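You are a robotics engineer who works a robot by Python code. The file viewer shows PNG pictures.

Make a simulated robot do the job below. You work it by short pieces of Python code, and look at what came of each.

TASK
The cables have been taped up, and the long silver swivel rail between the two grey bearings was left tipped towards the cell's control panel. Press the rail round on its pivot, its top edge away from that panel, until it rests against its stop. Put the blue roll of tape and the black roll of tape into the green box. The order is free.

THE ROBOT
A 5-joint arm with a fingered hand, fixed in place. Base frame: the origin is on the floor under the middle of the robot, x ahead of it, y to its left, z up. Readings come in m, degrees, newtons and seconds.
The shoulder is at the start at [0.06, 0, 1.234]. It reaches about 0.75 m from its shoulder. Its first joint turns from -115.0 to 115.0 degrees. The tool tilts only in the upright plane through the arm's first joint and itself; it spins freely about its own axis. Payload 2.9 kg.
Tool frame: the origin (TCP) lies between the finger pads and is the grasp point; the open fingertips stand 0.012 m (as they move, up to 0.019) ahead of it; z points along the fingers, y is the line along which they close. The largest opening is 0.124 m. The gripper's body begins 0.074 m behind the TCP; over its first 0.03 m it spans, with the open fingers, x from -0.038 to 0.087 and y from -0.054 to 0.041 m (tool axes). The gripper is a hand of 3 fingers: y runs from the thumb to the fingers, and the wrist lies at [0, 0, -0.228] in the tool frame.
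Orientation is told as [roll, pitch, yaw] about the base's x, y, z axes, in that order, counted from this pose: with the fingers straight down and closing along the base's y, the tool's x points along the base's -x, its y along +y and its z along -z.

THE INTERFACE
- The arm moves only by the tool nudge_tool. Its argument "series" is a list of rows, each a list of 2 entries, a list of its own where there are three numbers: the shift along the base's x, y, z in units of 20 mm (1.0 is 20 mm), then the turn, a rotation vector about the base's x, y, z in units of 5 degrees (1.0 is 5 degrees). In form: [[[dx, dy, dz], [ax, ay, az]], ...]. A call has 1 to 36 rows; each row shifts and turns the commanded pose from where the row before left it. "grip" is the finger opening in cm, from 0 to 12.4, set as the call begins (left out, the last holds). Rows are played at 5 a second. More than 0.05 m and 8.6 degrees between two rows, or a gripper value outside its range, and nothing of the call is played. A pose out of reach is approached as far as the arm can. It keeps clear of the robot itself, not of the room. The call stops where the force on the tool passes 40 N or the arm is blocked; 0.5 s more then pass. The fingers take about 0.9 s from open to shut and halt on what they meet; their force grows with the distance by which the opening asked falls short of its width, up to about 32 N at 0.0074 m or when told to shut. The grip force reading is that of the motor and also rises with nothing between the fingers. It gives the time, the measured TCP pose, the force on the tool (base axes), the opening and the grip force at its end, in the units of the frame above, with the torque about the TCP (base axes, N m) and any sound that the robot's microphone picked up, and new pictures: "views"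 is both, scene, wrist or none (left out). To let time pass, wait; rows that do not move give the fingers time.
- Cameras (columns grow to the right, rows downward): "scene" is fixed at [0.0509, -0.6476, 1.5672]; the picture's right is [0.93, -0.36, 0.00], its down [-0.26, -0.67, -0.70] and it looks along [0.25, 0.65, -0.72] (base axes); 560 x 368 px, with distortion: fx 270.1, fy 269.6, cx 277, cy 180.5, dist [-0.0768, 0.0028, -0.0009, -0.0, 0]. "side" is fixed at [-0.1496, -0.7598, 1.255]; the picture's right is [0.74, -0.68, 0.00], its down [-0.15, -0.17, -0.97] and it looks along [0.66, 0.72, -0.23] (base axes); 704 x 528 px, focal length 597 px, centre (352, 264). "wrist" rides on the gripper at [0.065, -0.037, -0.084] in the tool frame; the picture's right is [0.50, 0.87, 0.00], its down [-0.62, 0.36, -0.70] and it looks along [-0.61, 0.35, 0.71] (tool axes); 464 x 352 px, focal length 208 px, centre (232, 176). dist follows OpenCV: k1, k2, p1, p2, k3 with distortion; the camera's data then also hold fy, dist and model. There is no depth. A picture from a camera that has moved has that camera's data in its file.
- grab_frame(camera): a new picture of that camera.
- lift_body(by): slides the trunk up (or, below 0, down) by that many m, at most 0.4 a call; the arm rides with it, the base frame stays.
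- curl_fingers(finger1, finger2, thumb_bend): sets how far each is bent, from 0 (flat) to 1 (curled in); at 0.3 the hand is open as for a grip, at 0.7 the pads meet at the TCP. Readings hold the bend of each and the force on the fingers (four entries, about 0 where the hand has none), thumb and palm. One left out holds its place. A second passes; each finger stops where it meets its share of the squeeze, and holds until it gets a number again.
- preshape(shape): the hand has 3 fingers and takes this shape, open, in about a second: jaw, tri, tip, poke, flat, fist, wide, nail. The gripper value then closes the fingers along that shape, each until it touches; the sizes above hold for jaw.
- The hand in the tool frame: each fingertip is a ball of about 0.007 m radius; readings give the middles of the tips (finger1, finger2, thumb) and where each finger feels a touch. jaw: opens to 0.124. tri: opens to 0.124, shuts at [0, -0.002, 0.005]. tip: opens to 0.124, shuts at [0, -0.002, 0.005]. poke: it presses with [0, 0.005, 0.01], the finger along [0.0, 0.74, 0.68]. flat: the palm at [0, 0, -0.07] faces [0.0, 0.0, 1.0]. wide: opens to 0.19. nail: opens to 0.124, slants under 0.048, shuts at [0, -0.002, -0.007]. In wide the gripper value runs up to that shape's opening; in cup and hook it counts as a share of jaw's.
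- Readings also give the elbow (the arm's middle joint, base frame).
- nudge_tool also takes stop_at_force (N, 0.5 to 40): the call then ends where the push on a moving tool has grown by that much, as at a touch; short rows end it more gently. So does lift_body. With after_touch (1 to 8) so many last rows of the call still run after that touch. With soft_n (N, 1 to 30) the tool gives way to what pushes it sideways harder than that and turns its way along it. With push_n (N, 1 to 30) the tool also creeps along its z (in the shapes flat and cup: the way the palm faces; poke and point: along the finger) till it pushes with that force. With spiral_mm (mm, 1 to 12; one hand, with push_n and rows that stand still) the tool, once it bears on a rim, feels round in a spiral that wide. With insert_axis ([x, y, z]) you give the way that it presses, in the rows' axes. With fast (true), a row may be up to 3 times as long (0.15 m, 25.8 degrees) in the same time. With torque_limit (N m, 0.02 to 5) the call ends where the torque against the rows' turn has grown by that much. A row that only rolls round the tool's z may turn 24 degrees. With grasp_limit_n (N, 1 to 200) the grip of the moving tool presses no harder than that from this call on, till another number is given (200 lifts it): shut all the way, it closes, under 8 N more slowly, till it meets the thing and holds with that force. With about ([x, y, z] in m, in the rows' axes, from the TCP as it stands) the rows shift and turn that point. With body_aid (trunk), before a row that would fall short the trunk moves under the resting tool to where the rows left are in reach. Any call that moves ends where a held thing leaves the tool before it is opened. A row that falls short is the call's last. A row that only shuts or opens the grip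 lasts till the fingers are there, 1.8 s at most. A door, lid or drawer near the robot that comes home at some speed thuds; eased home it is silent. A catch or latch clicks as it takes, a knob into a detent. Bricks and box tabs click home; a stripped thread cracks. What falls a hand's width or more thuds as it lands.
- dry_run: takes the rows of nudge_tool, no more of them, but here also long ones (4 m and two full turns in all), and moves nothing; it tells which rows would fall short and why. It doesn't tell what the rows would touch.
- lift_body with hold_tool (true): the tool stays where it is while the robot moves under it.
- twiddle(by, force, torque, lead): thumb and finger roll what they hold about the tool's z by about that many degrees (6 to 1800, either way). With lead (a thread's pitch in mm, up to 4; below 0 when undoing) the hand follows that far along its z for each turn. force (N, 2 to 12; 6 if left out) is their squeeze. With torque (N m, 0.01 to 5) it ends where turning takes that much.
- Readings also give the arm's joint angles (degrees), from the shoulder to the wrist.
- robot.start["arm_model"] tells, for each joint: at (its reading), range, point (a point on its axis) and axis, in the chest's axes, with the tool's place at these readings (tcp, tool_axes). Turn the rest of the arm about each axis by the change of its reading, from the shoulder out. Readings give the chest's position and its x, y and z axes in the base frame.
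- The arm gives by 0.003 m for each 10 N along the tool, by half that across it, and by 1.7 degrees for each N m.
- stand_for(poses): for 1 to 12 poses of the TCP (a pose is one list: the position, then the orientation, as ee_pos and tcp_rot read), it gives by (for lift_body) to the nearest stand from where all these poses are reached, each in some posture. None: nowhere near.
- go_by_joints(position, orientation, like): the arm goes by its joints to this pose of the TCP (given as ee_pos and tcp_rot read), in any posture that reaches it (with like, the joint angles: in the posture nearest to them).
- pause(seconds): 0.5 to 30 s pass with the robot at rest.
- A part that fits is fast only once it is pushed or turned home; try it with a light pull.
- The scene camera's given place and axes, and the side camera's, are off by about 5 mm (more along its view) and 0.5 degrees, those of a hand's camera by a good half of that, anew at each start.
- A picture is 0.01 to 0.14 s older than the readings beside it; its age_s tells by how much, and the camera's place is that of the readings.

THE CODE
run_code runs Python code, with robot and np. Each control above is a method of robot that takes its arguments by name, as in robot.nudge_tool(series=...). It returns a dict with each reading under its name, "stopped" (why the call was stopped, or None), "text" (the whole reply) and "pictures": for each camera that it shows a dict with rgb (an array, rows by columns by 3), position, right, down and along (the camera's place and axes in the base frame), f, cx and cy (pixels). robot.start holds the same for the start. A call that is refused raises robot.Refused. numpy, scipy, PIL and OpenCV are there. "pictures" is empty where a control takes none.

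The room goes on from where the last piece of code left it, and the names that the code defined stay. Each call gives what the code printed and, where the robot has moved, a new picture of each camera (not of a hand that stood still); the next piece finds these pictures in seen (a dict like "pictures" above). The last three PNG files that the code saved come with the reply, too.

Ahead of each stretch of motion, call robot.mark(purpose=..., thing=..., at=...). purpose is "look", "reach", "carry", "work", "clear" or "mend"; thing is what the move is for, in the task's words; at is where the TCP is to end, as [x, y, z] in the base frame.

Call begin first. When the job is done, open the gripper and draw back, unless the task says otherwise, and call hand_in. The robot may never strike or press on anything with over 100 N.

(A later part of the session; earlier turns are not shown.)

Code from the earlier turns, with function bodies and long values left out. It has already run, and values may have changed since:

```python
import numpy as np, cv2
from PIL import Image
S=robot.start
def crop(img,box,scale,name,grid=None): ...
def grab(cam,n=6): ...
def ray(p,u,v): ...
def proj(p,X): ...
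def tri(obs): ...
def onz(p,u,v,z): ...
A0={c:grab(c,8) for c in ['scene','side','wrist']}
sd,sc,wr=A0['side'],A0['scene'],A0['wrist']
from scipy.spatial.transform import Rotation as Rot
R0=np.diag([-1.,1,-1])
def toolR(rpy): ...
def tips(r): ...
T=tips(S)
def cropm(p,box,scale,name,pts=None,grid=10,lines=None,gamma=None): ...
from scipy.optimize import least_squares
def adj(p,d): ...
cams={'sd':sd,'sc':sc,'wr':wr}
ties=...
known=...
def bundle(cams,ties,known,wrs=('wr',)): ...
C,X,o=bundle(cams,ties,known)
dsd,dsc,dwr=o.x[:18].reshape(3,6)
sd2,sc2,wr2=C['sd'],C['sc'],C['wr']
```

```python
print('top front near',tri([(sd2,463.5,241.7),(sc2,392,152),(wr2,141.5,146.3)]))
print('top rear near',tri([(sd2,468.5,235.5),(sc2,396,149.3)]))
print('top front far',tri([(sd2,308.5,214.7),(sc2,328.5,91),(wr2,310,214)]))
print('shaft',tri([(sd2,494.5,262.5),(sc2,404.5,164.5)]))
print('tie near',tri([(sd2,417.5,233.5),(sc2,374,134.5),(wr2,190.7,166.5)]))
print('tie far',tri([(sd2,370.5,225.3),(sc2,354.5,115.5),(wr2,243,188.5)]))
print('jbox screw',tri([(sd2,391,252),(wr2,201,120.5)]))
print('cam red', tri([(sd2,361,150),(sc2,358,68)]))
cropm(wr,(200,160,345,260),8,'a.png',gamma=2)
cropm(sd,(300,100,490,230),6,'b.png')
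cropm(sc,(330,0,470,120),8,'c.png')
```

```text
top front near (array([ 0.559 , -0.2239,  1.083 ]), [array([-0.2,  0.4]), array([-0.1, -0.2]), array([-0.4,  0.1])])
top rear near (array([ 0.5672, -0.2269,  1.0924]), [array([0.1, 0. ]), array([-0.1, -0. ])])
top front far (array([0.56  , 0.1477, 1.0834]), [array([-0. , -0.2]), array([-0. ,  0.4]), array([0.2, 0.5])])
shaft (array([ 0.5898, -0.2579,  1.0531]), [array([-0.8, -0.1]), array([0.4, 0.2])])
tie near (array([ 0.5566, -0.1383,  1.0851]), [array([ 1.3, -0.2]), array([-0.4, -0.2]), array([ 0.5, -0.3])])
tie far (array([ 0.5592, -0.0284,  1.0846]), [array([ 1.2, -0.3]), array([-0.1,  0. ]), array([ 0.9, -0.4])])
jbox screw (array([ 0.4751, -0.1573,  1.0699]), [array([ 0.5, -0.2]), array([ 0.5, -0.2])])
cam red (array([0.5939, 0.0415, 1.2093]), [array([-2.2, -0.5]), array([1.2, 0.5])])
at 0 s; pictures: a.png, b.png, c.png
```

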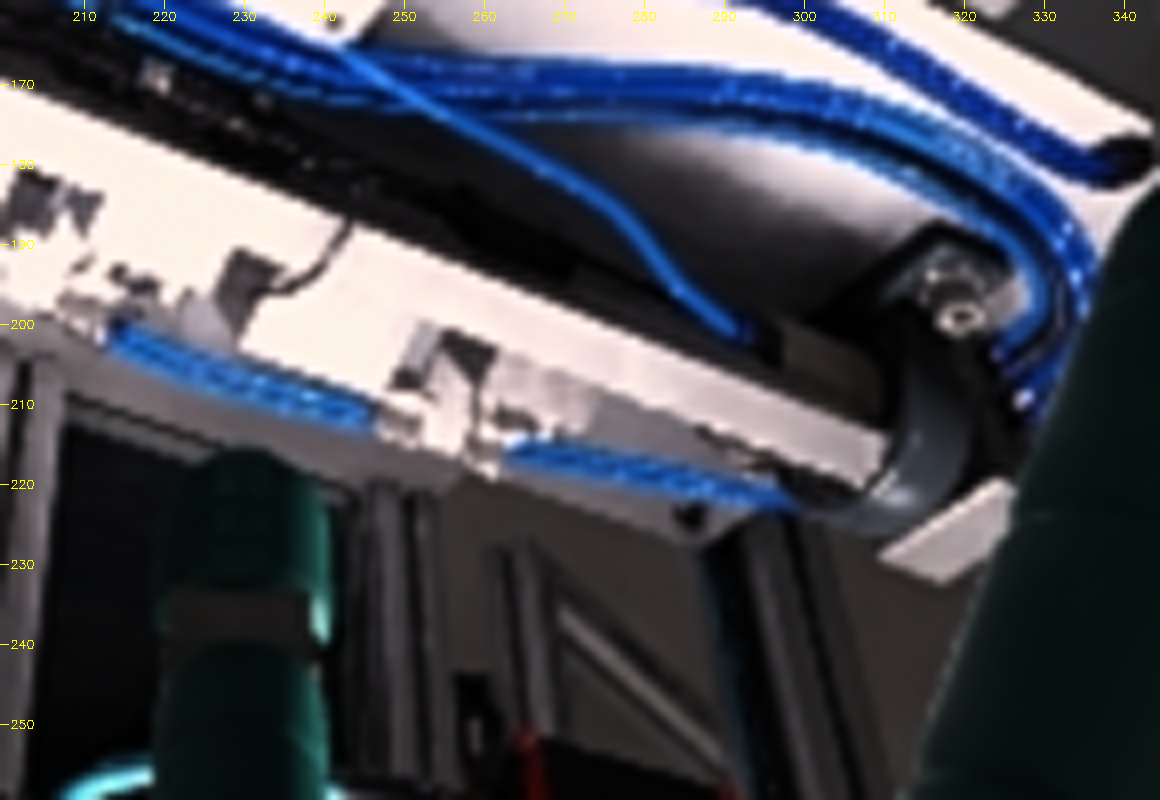

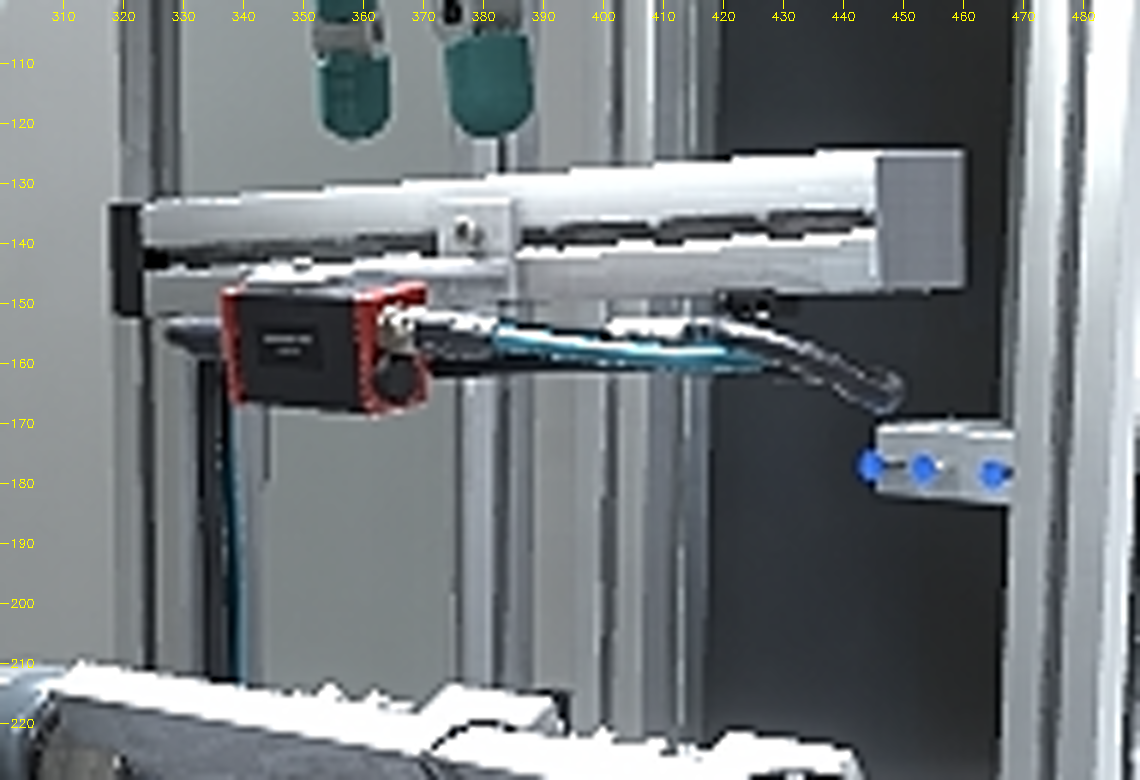

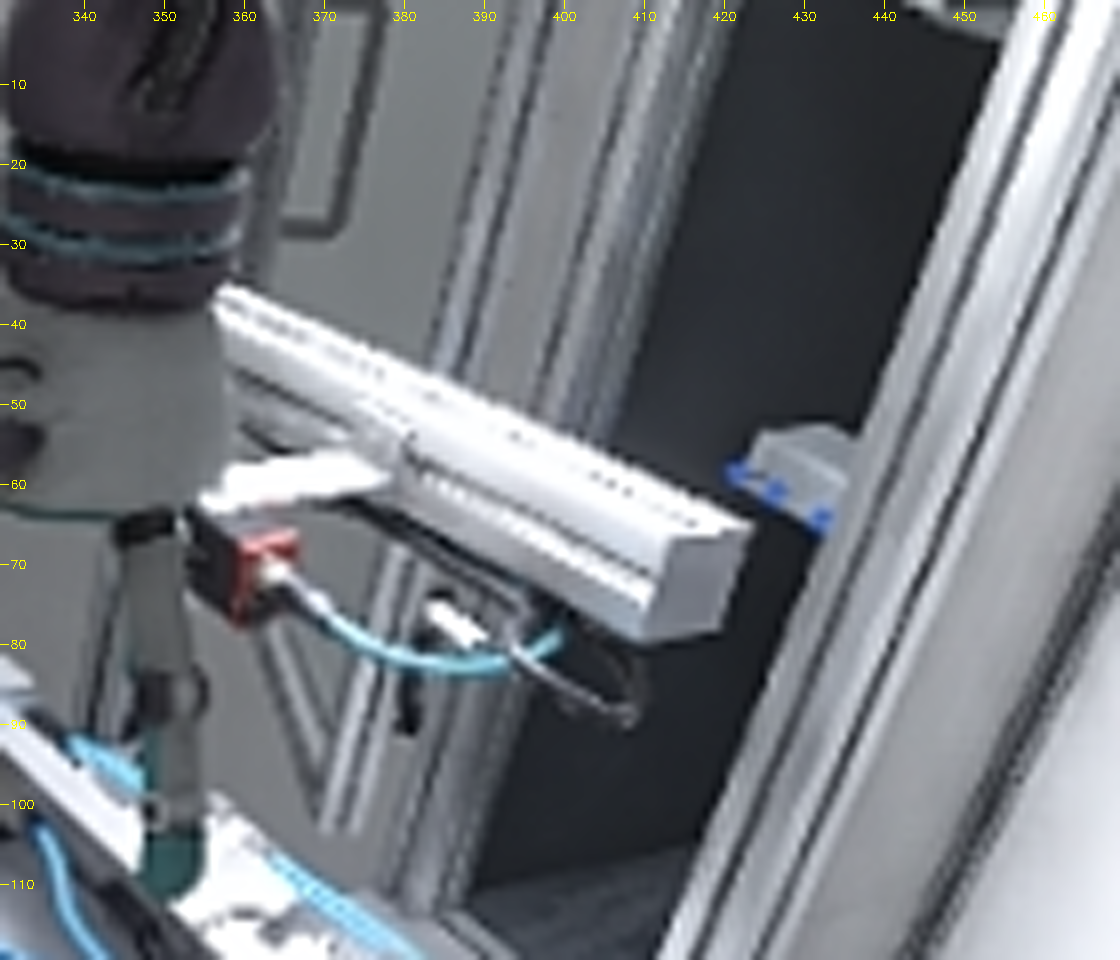

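```python
print('beam TL',tri([(sd2,445.5,125),(sc2,413.3,66.7)]))
print('beam TR',tri([(sd2,460,125),(sc2,423.5,65)]))
print('beam BL',tri([(sd2,445.5,148),(sc2,410,79.5)]))
print('cam red bot', tri([(sd2,361,168),(sc2,359,77.5)]))
print('cam red top', tri([(sd2,360,149),(sc2,360,67.8)]))
print('cable loop', tri([(sd2,448,166),(sc2,408.5,89)]))
print('tableedge',[onz(sc2,*q,0.85).round(3) for q in [(275.5,157),(315,225),(346,281)]])
print('chain near',tri([(sd2,391,357),(sc2,343.5,185)]))
print('plate corner far',tri([(sd2,249,249),(sc2,297,102.5)]))
print('small plate corner',tri([(sd2,426,299),(sc2,363,176.5)]))
cropm(sd,(330,220,610,440),4,'a.png',grid=20)
cropm(sc,(0,0,560,368),2,'b.png',grid=40)
cropm(sd,(0,0,704,528),1.6,'c.png',grid=40)
```

```text
beam TL (array([ 0.6905, -0.0777,  1.2517]), [array([0.7, 0.1]), array([-0.4, -0.1])])
beam TR (array([ 0.7308, -0.0774,  1.2517]), [array([0.4, 0. ]), array([-0.2, -0.1])])
beam BL (array([ 0.6932, -0.0781,  1.2123]), [array([1.1, 0.1]), array([-0.6, -0.2])])
cam red bot (array([0.6043, 0.0464, 1.1755]), [array([0.2, 0. ]), array([-0.1, -0. ])])
cam red top (array([0.5987, 0.0438, 1.2099]), [array([-0.1, -0. ]), array([0., 0.])])
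cable loop (array([ 0.6997, -0.0795,  1.1808]), [array([0.8, 0.1]), array([-0.5, -0.2])])
tableedge [array([0.34 , 0.123, 0.85 ]), array([ 0.34, -0.23,  0.85]), array([ 0.336, -0.428,  0.85 ])]
chain near (array([ 0.4839, -0.149 ,  0.8996]), [array([-0.9, -0.2]), array([0.4, 0.2])])
plate corner far (array([0.468 , 0.2193, 1.0173]), [array([-0., -0.]), array([0., 0.])])
small plate corner (array([ 0.4826, -0.2207,  1.0097]), [array([0.5, 0.1]), array([-0.2, -0.1])])
at 0 s; pictures: a.png, b.png, c.png
```

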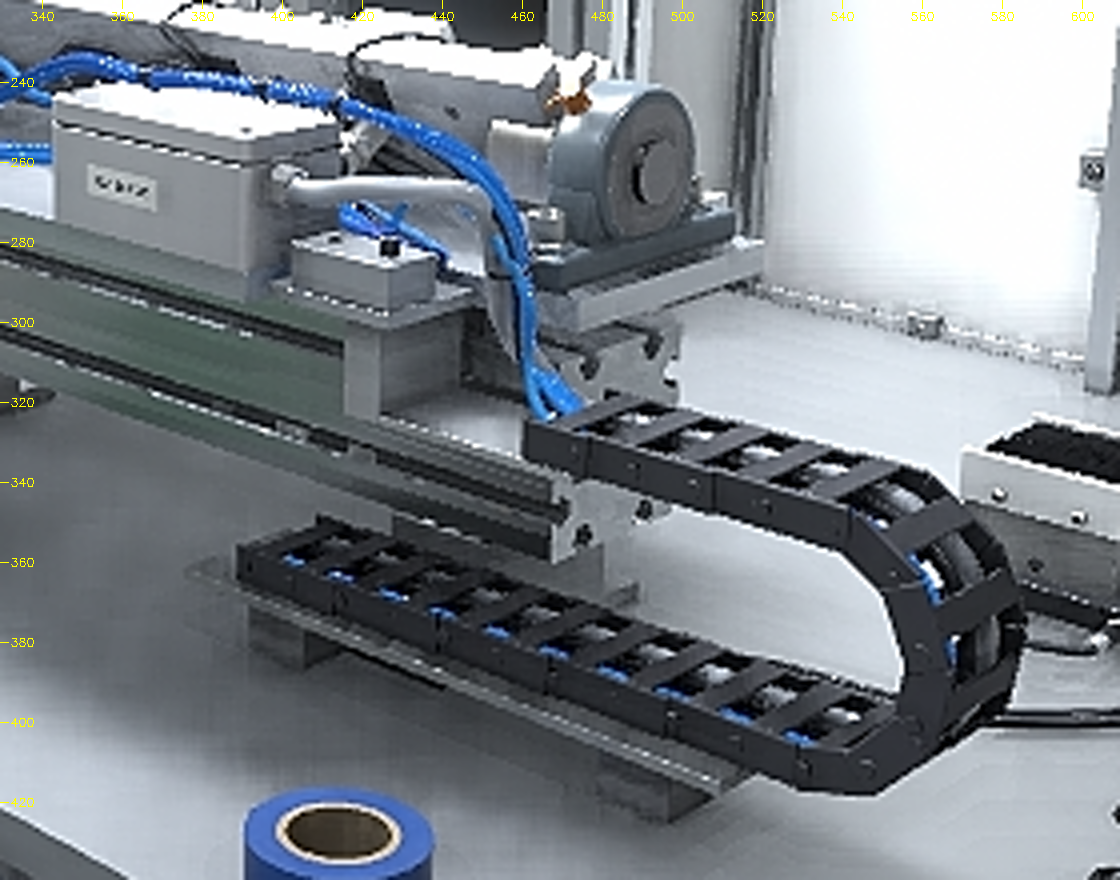

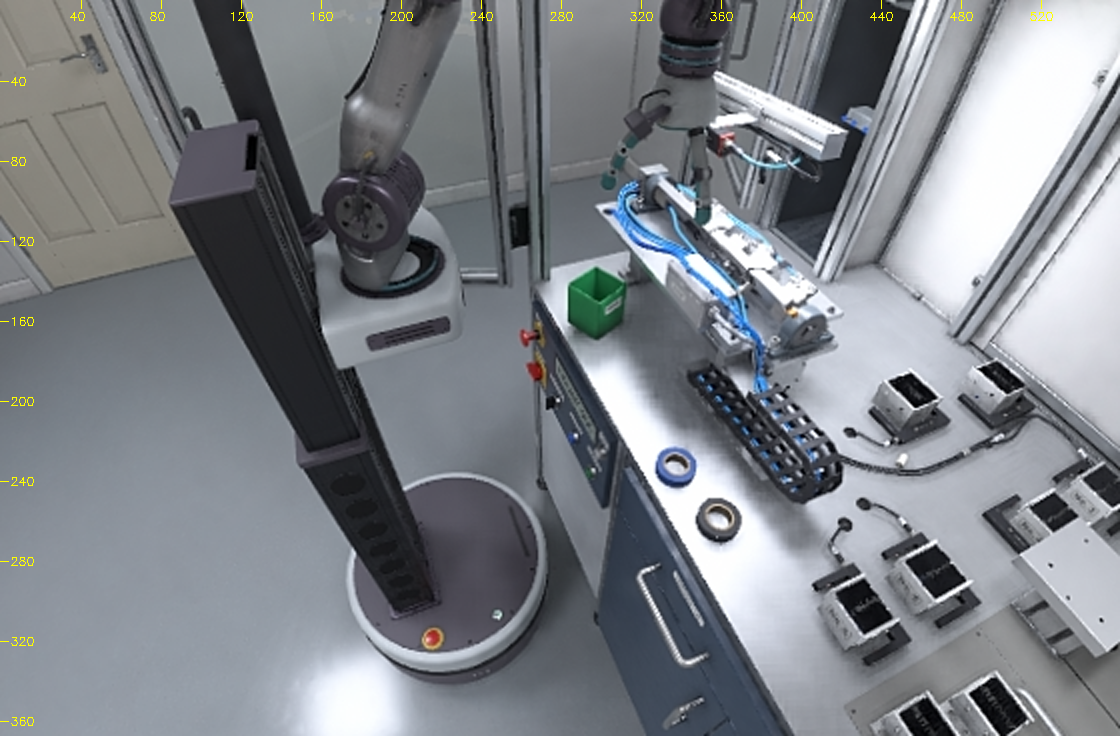

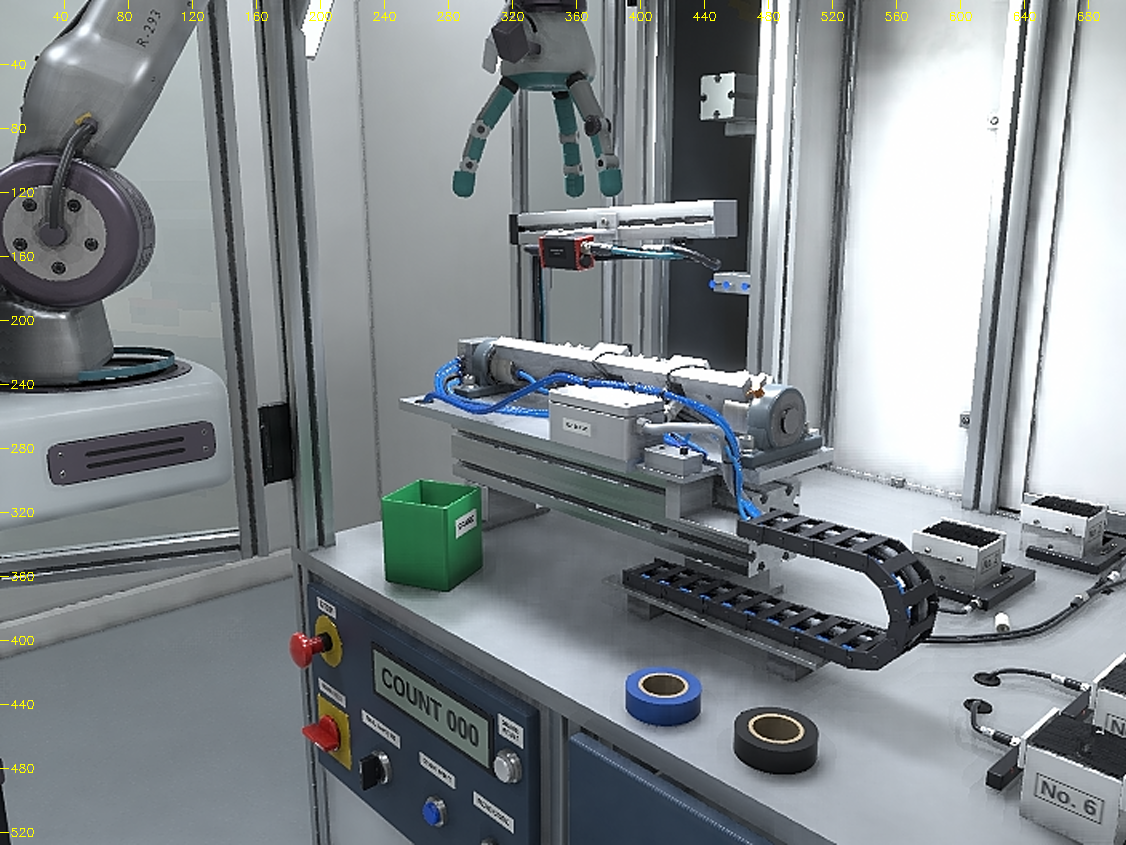

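```python
def circ(c,r,z,n=60):
    a=np.linspace(0,2*np.pi,n);return np.c_[c[0]+r*np.cos(a),c[1]+r*np.sin(a),np.full(n,z)]
for nm,cen,pts in [('blue',X['blue'],dict(out=[(390.3,427),(438.2,430),(414,416.3),(414,439.7)],core=[(398.3,427),(430,429),(414,420.2),(414,435.8)],hole=[(401.3,427.5),(427.5,428.7)])),
               ('black',X['black'],dict(out=[(458.3,453),(511.3,458),(484,441.2),(487,469.4)],core=[(467.2,453),(502.4,457),(484,445.3),(486,464.4)],hole=[(470.3,453.5),(499.5,456.5)]))]:
    for k,v in pts.items(): print(nm,k,[round(np.linalg.norm(onz(sd2,*q,cen[2])[:2]-cen[:2]),4) for q in v])
# cables: intersect wrist ray with side picture curve
def epi(pa,u,v,zs): return np.array([onz(pa,u,v,z) for z in zs])
zs=np.arange(1.02,1.101,0.01)
L=[epi(wr2,*q,zs) for q in [(160,113),(175,120),(195,128),(176,131)]]
for l in L: print(l[[0,4,6,8]].round(3).tolist())
cropm(sd2,(370,215,490,310),9,'a.png',pts=np.vstack(L),lines=L)
cropm(sd2,(380,400,530,500),7,'b.png',lines=[circ(X['blue'],.031,.87),circ(X['blue'],.031,.851),circ(X['blue'],.017,.87),circ(X['black'],.031,.87),circ(X['black'],.031,.851),circ(X['black'],.017,.87)])
cropm(sd2,(285,0,405,70),8,'c.png')
AX=np.array([0.0597,0.0])
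def Rtool(p,tilt,psi):
    az=np.arctan2(p[1]-AX[1],p[0]-AX[0])
    return Rot.from_rotvec(np.radians(tilt)*np.array([np.sin(az),-np.cos(az),0])).as_matrix()@Rot.from_euler('z',psi,degrees=True).as_matrix()@R0
def rpy(R): return Rot.from_matrix(R@R0.T).as_euler('xyz',degrees=True)
def pose(p,t,s): return list(map(float,p))+list(map(float,rpy(Rtool(p,t,s))))
ps=[pose([.53,-.18,1.08],45,10),pose([.6,-.185,1.09],45,10),pose([.385,-.289,.86],0,-19),pose([.398,-.389,.86],0,-19),pose([.413,.073,.89],0,-19),pose([.40,.0,1.02],0,-19)]
print(robot.stand_for(poses=ps)['text'])
```

```text
blue out [np.float64(0.0311), np.float64(0.0307), np.float64(0.0319), np.float64(0.0296)]
blue core [np.float64(0.0207), np.float64(0.0202), np.float64(0.021), np.float64(0.02)]
blue hole [np.float64(0.0168), np.float64(0.017)]
black out [np.float64(0.0312), np.float64(0.0305), np.float64(0.0322), np.float64(0.0307)]
black core [np.float64(0.0207), np.float64(0.0203), np.float64(0.0223), np.float64(0.0204)]
black hole [np.float64(0.017), np.float64(0.017)]
[[0.527, -0.218, 1.02], [0.501, -0.216, 1.06], [0.488, -0.215, 1.08], [0.476, -0.213, 1.1]]
[[0.527, -0.191, 1.02], [0.501, -0.192, 1.06], [0.488, -0.192, 1.08], [0.475, -0.193, 1.1]]
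[[0.524, -0.154, 1.02], [0.499, -0.159, 1.06], [0.486, -0.162, 1.08], [0.473, -0.164, 1.1]]
[[0.548, -0.182, 1.02], [0.52, -0.184, 1.06], [0.505, -0.185, 1.08], [0.491, -0.186, 1.1]]
by: None
at 0 s; pictures: scene, wrist, side, a.png, b.png, c.png
```

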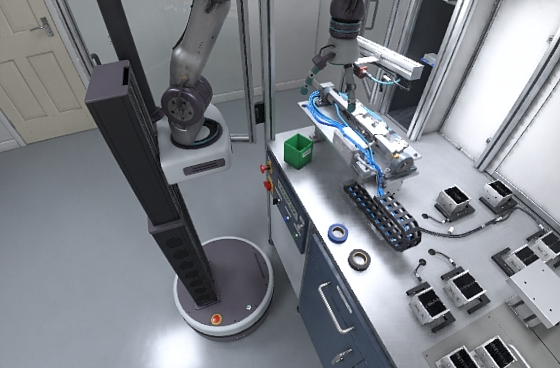

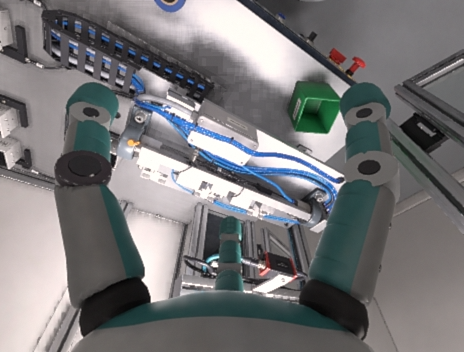

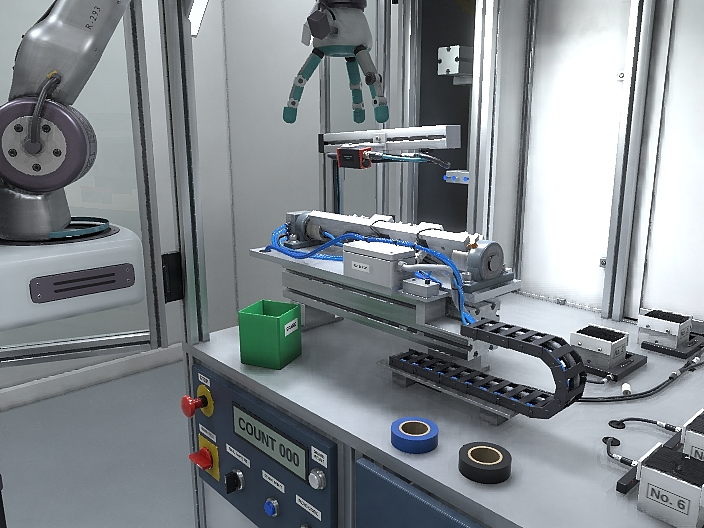

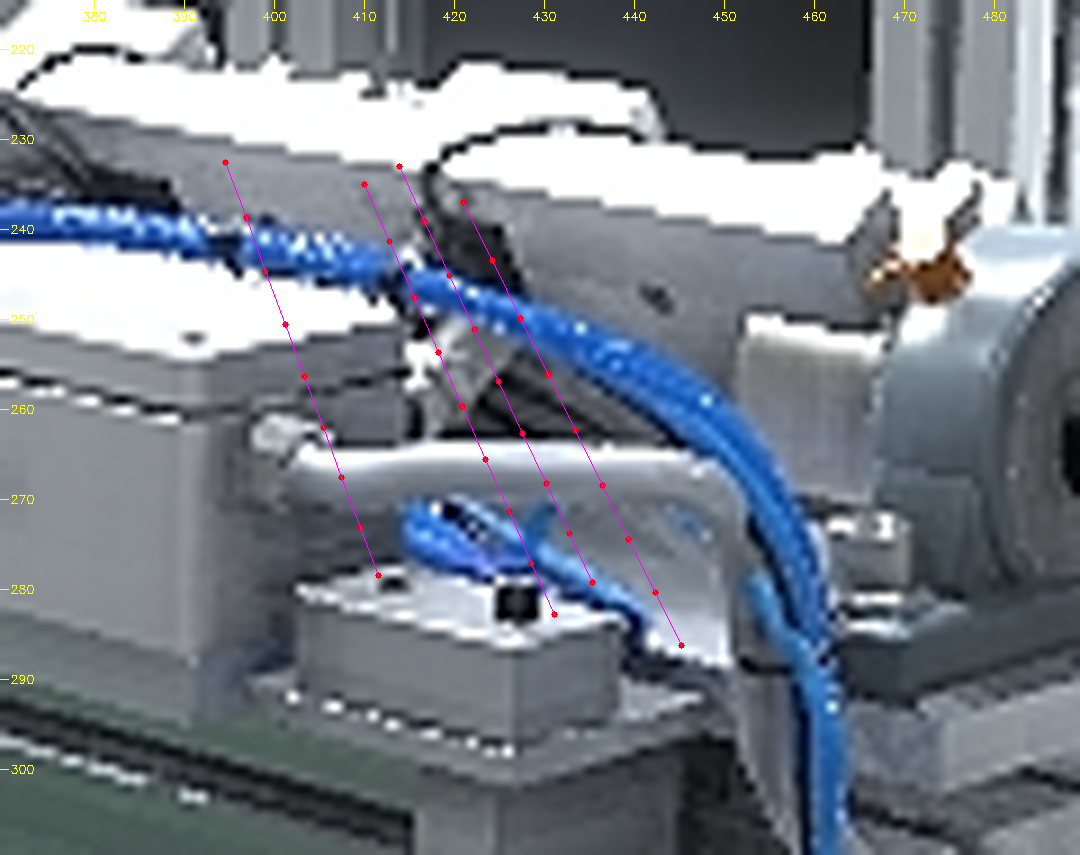

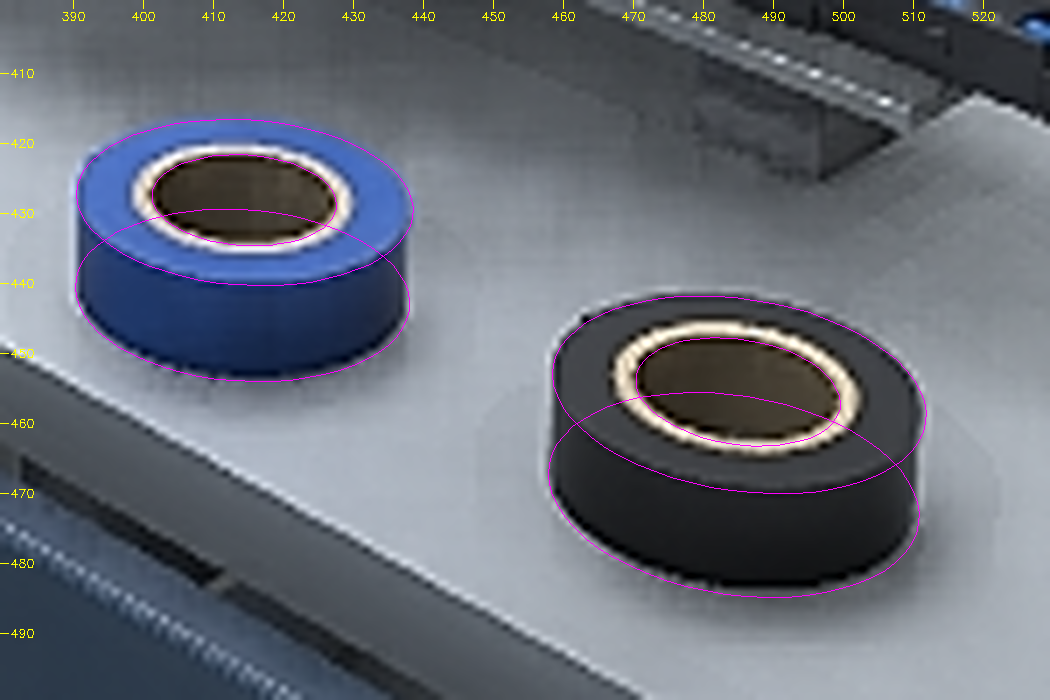

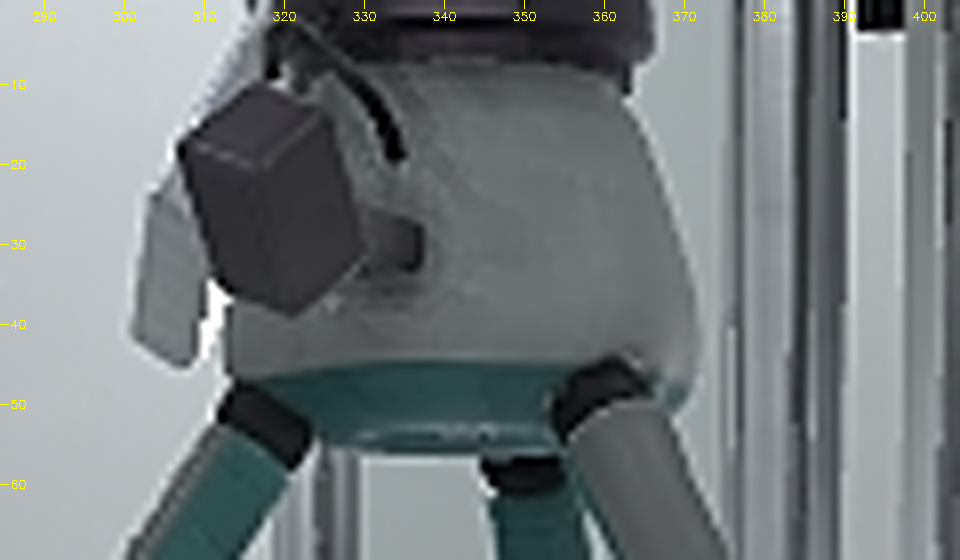

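```python
for p in ps: print(np.round(p,3),robot.stand_for(poses=[p])['text'])
def rows_from(P,Rs):
    rows=[]
    for i in range(1,len(P)):
        rows.append([list(map(float,(P[i]-P[i-1])/0.02)),list(map(float,np.degrees(Rot.from_matrix(Rs[i]@Rs[i-1].T).as_rotvec())/5))])
    return rows
from scipy.interpolate import PchipInterpolator
def plan(r,cur,wps,step=0.03,astep=6.5,ease=True,n=None):
    """cur=(tilt,psi) now; wps=[(x,y,z,tilt,psi),...]; smooth path -> rows"""
    W=np.array([list(r['ee_pos'])+list(cur)]+[list(w) for w in wps],float)
    d=np.diff(W,axis=0)
    seg=np.maximum(np.linalg.norm(d[:,:3],axis=1)/step,np.linalg.norm(d[:,3:],axis=1)/astep)
    s=np.r_[0,np.cumsum(seg)]
    f=PchipInterpolator(s,W,axis=0)
    if n is None: n=int(np.ceil(s[-1]*(1.25 if ease else 1)))
    u=np.linspace(0,1,n+1)
    if ease: u=0.5*u+0.5*(3*u**2-2*u**3)
    Q=f(u*s[-1])
    Rs=[Rtool(q[:3],q[3],q[4]) for q in Q]; Rs[0]=toolR(r['tcp_rot'])
    return rows_from(Q[:,:3],Rs),Q
def mx(rows): return len(rows),max(np.linalg.norm(a)*.02 for a,b in rows),max(np.linalg.norm(b)*5 for a,b in rows)
rows,Q=plan(S,(0,0),[(0.47,-0.175,1.16,30,7),(0.525,-0.185,1.10,45,10)])
print(mx(rows));print(robot.dry_run(series=rows)['text'])
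```

```text
[  0.53   -0.18    1.08  -27.212 -37.334  19.349] by: 0.0
[  0.6    -0.185   1.09  -25.795 -38.246  19.079] by: 0.0
[  0.385  -0.289   0.86    0.      0.    -19.   ] by: -0.1
[  0.398  -0.389   0.86    0.      0.    -19.   ] by: None
[  0.413   0.073   0.89    0.      0.    -19.   ] by: 0.0
[  0.4    0.     1.02   0.     0.   -19.  ] by: 0.0
(10, np.float64(0.02801675527621145), np.float64(5.8090424930395965))
every row is in reach
fingertips at the last pose, as now bent (base frame): [[0.484, -0.171, 1.048], [0.573, -0.14, 1.119], [0.532, -0.251, 1.122]]
at 0 s; pictures: scene, wrist, side
```

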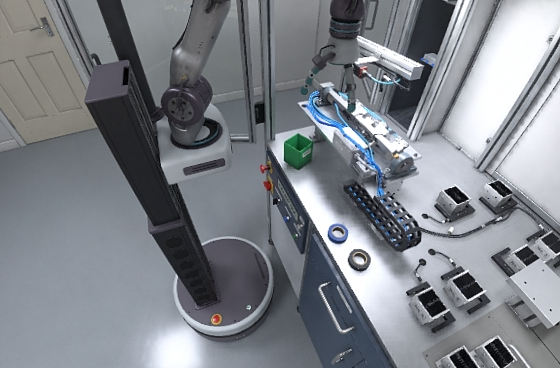

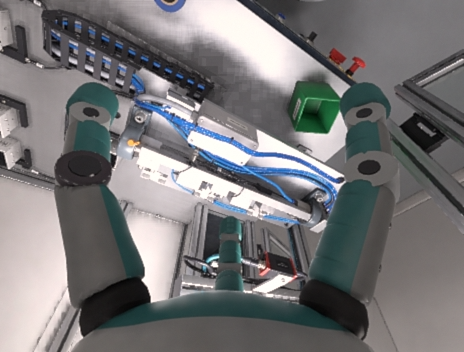

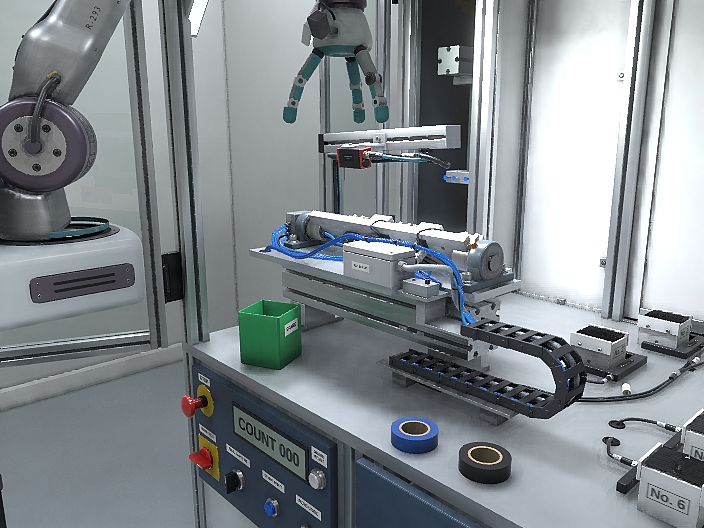

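```python
for t in [1,2,3,4,5,6,8,10]:
    print(t,robot.stand_for(poses=[pose([.398,-.389,.862],t,-19)])['text'],robot.stand_for(poses=[pose([.398,-.389,.862],t,-19),pose([.39,-.37,.92],t,-19),ps[0],ps[1],ps[2],ps[4],ps[5]])['text'])
rows,Q=plan(S,(0,0),[(0.398,-0.389,0.862,0,-19)])
print(robot.dry_run(series=rows)['text'])
```

```text
1 by: None by: None
2 by: None by: None
3 by: None by: None
4 by: None by: None
5 by: -0.1 by: -0.1
6 by: -0.1 by: -0.1
8 by: -0.1 by: -0.1
10 by: -0.1 by: -0.1
would fall short: row 19, 20 (row 19: the arm is stretched; short by 0.007 m and 0.0 degrees; the last pose is in reach with the trunk moved by -0.05 m; with body_aid the robot looks for a place from which the rows are in reach)
fingertips at the last pose, as now bent (base frame): [[0.355, -0.339, 0.857], [0.466, -0.377, 0.857], [0.377, -0.455, 0.857]]
at 0 s; pictures: scene, wrist, side
```

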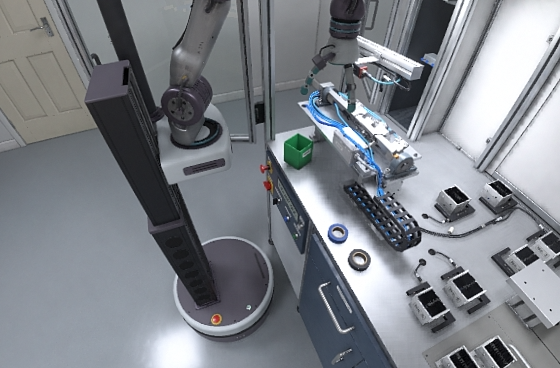

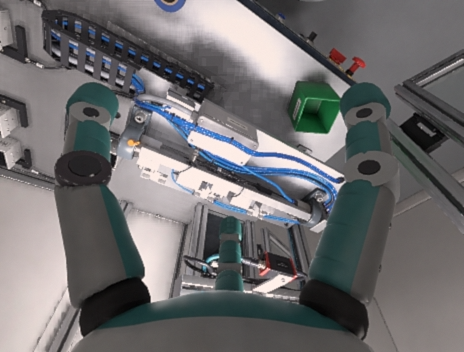

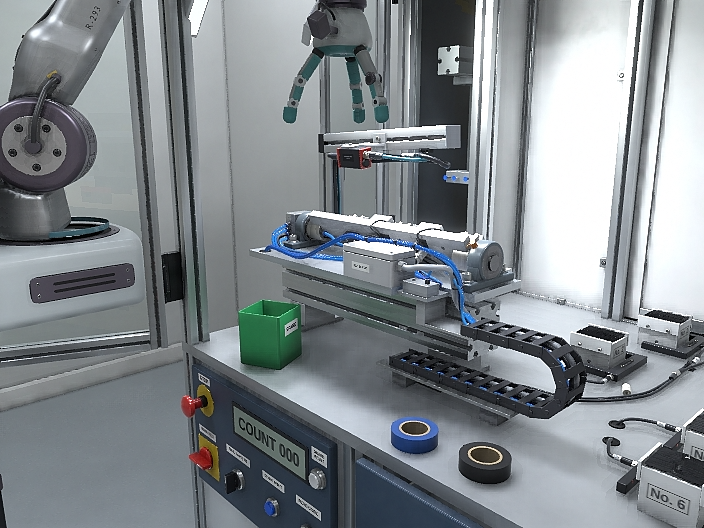

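```python
rows,Q=plan(S,(0,0),[(0.47,-0.172,1.17,24,7),(0.526,-0.178,1.098,38,10)])
print(mx(rows))
robot.mark(purpose='reach',thing='the long silver swivel rail',at=[0.526,-0.178,1.098])
r=robot.nudge_tool(series=rows,grip=0)
print(r['text'])
A1={c:grab(c,6) for c in ['scene','side','wrist']}
sdA=adj(A1['side'],dsd);scA=adj(A1['scene'],dsc)
T1=tips(r);print(T1)
cropm(sdA,(340,130,510,290),6,'a.png',T1)
cropm(A1['wrist'],(0,0,464,352),2.4,'b.png',T1,grid=20)
cropm(scA,(320,70,430,190),8,'c.png',T1)
```

```text
(10, np.float64(0.028202617027444248), np.float64(4.96481190059396))
t: 2.5
ee_pos: [0.5188, -0.1765, 1.1045]
tcp_rot: [-21.3, -30.7, 16.3]
ft_force: [-13.0, -0.8, 18.2]
ft_torque: [0.14, 0.77, 0.2]
gripper_width: 0.0842
finger_force: 0.1
shape: jaw
bend: [0.47, 0.47, 0.37]
finger forces: [35.2, 0.0, 0.1, 0.0, 0.0, 0.1]
fingertips: [[0.0375, 0.0216, 0.0022], [-0.0356, 0.0213, 0.0055], [0.0003, -0.0617, 0.0046]]
touch: [[0.0392, 0.0231, 0.0036], -, -]
joint angles: [21.0, 36.9, 0.0, 107.2, 0.0, -0.6, -121.3]
elbow: [0.2497, -0.0722, 1.4501]
joints allow a turn about the tool's z of: [290.0, -50.0]
trunk travel left (down, up): [-0.775, 0.215]
chest position: [-0.0063, 0.0013, 1.2336]
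chest axes: [[1.0, -0.0003, 0.0047], [0.0003, 1.0, -0.0014], [-0.0047, 0.0014, 1.0]]
[[ 0.48727684 -0.16558333  1.07684559]
 [ 0.54947369 -0.14893584  1.11161629]
 [ 0.52627308 -0.23594837  1.11993323]]
at 6 s; pictures: scene, wrist, side, a.png, b.png, c.png
```

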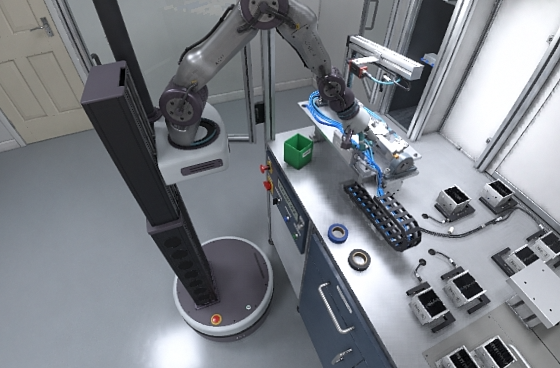

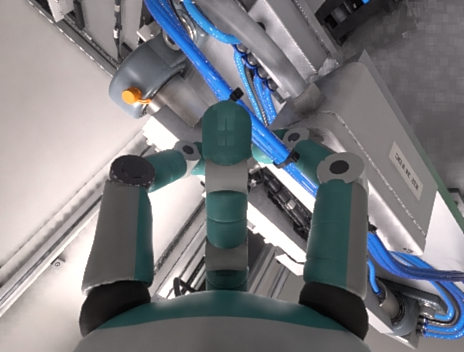

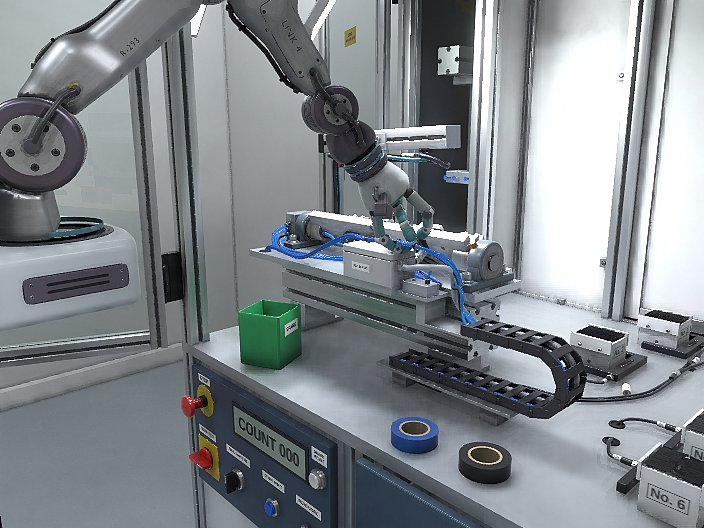

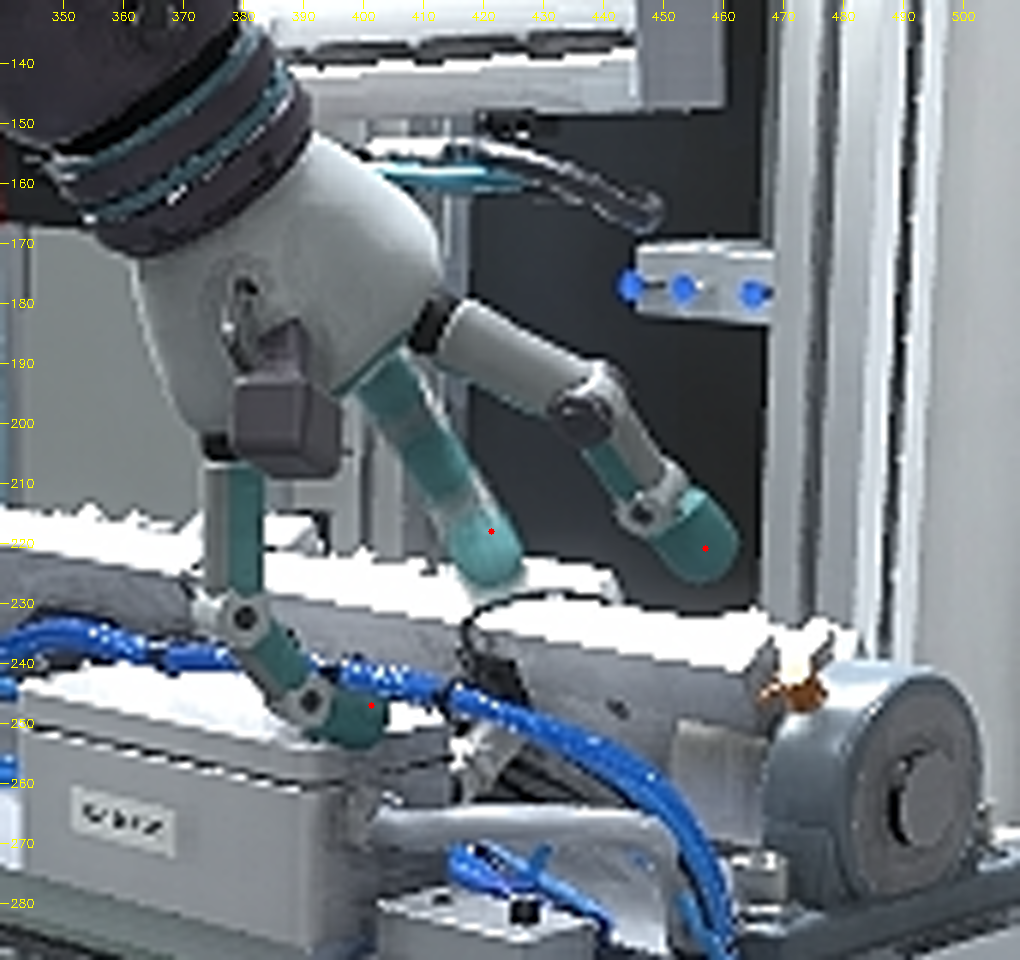

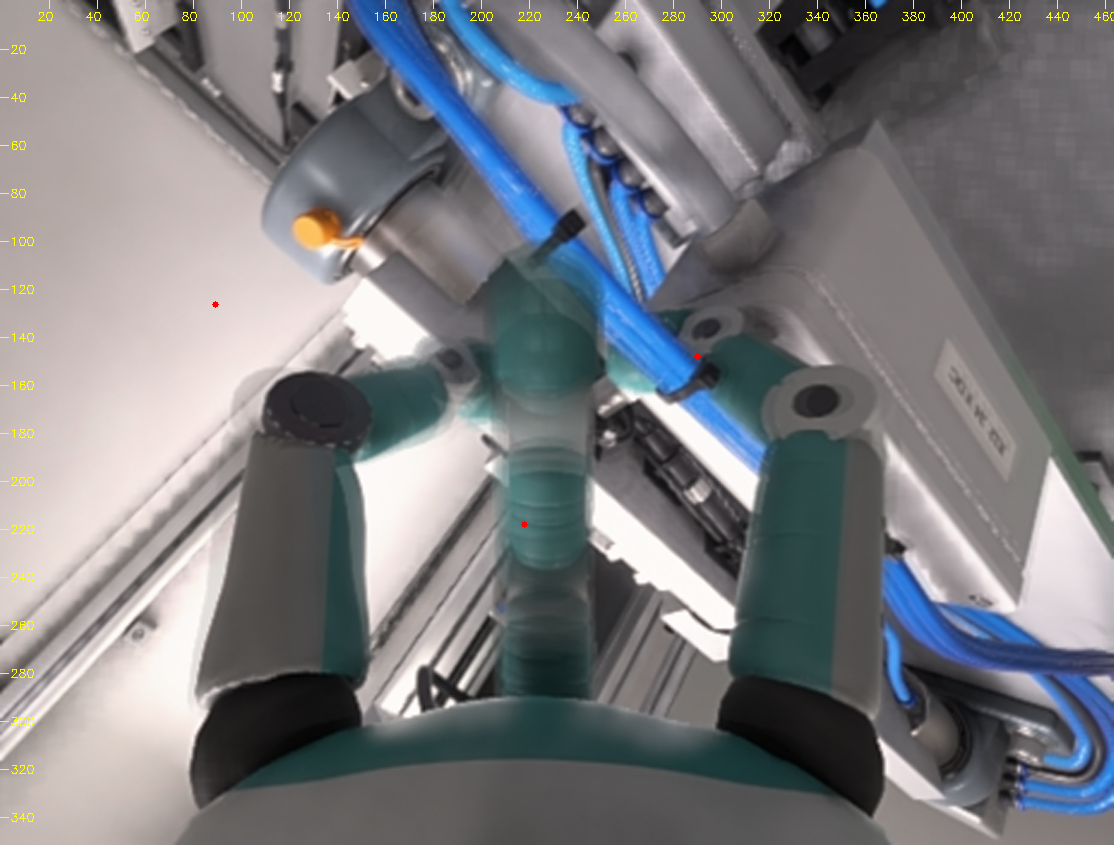

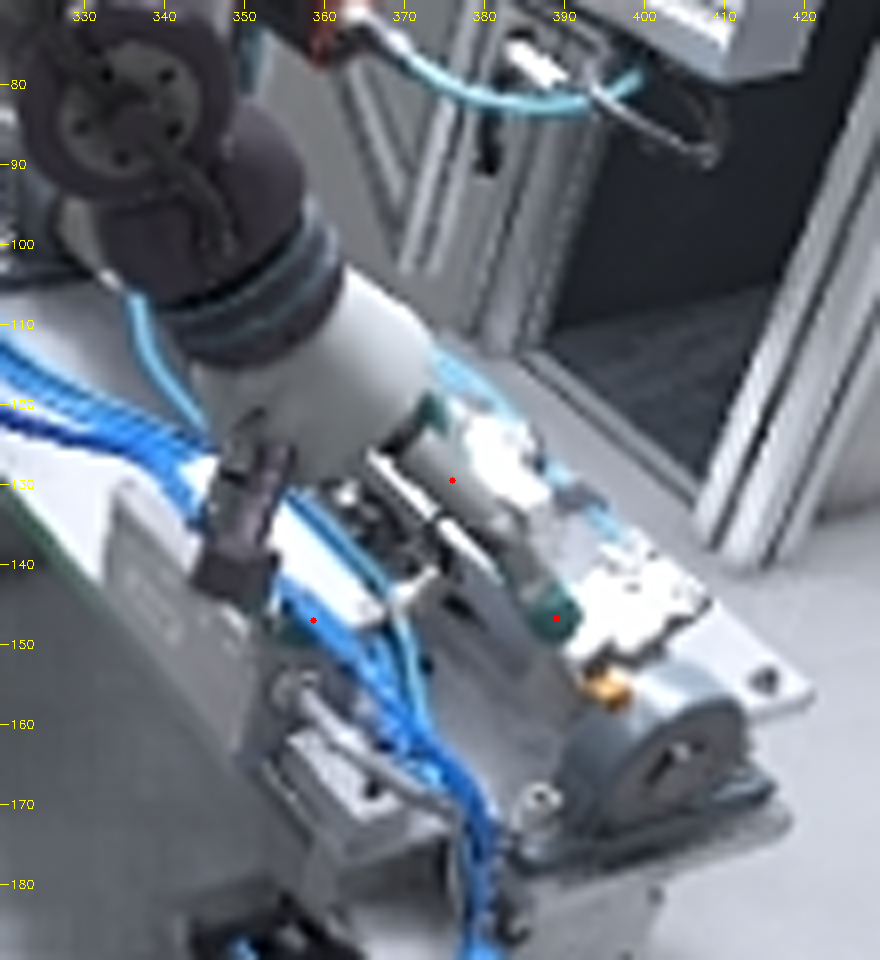

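```python
g=robot.grab_frame(camera='side');print(g['text']);print(g.keys())
print(r['stopped'])
sdA=adj(g['pictures']['side'],dsd)
cropm(sdA,(340,150,490,290),7,'a.png')
```

```text
taken
dict_keys(['stopped', 'text', 'taken', 'pictures'])
None
at 8 s; pictures: a.png
```

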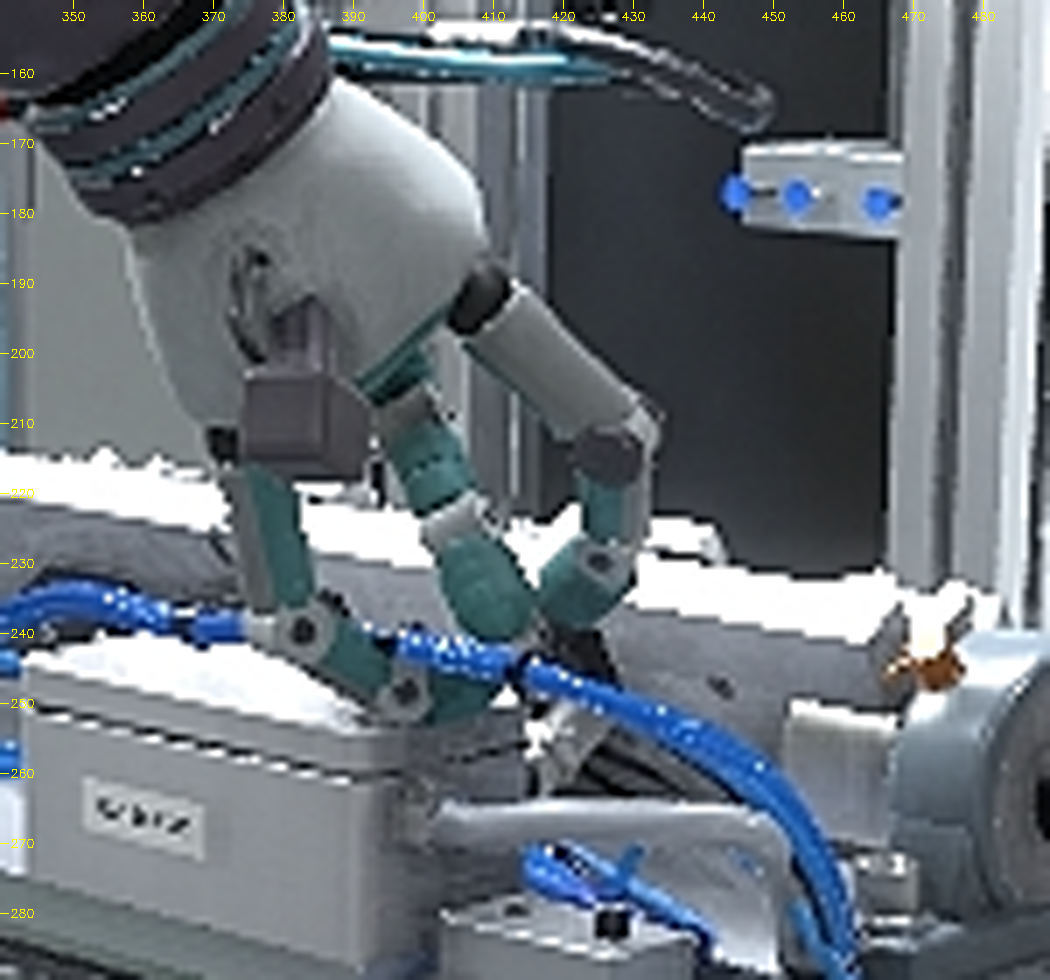

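```python
r=robot.pause(seconds=0.5);print(r['text'])
T1=tips(r);print(T1)
A1={c:grab(c,4) for c in ['scene','side','wrist']}
sdA=adj(A1['side'],dsd);scA=adj(A1['scene'],dsc)
cropm(sdA,(360,200,450,280),12,'a.png',T1)
cropm(A1['wrist'],(100,50,380,260),4,'b.png',T1,grid=20)
cropm(scA,(335,110,405,180),13,'c.png',T1)
```

```text
t: 10.8
ee_pos: [0.5138, -0.1743, 1.0916]
tcp_rot: [-21.5, -30.9, 16.8]
ft_force: [-32.8, 4.0, -12.5]
mean force: [-33.03, 3.49, -11.61]
ft_torque: [-0.16, -0.06, 0.33]
gripper_width: 0.0598
finger_force: 32.1
shape: jaw
bend: [0.63, 0.94, 0.64]
finger forces: [47.8, 0.0, 0.0, 0.1, 0.0, 0.0]
fingertips: [[0.0193, 0.0119, -0.0014], [0.0363, -0.0213, -0.0238], [0.0005, -0.0084, -0.0035]]
touch: [[0.0332, 0.0198, -0.0129], -, -]
joint angles: [20.9, 38.1, 0.0, 109.3, 0.0, -4.0, -121.6]
elbow: [0.2523, -0.0736, 1.4445]
trunk travel left (down, up): [-0.775, 0.215]
chest position: [-0.0075, 0.0005, 1.2341]
chest axes: [[1.0, -0.0001, 0.006], [0.0001, 1.0, -0.0009], [-0.006, 0.0009, 1.0]]
[[ 0.49610148 -0.16754193  1.07906402]
 [ 0.47246419 -0.19836984  1.09865785]
 [ 0.51216298 -0.18161825  1.09677913]]
at 13 s; pictures: scene, wrist, side, a.png, b.png, c.png
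```

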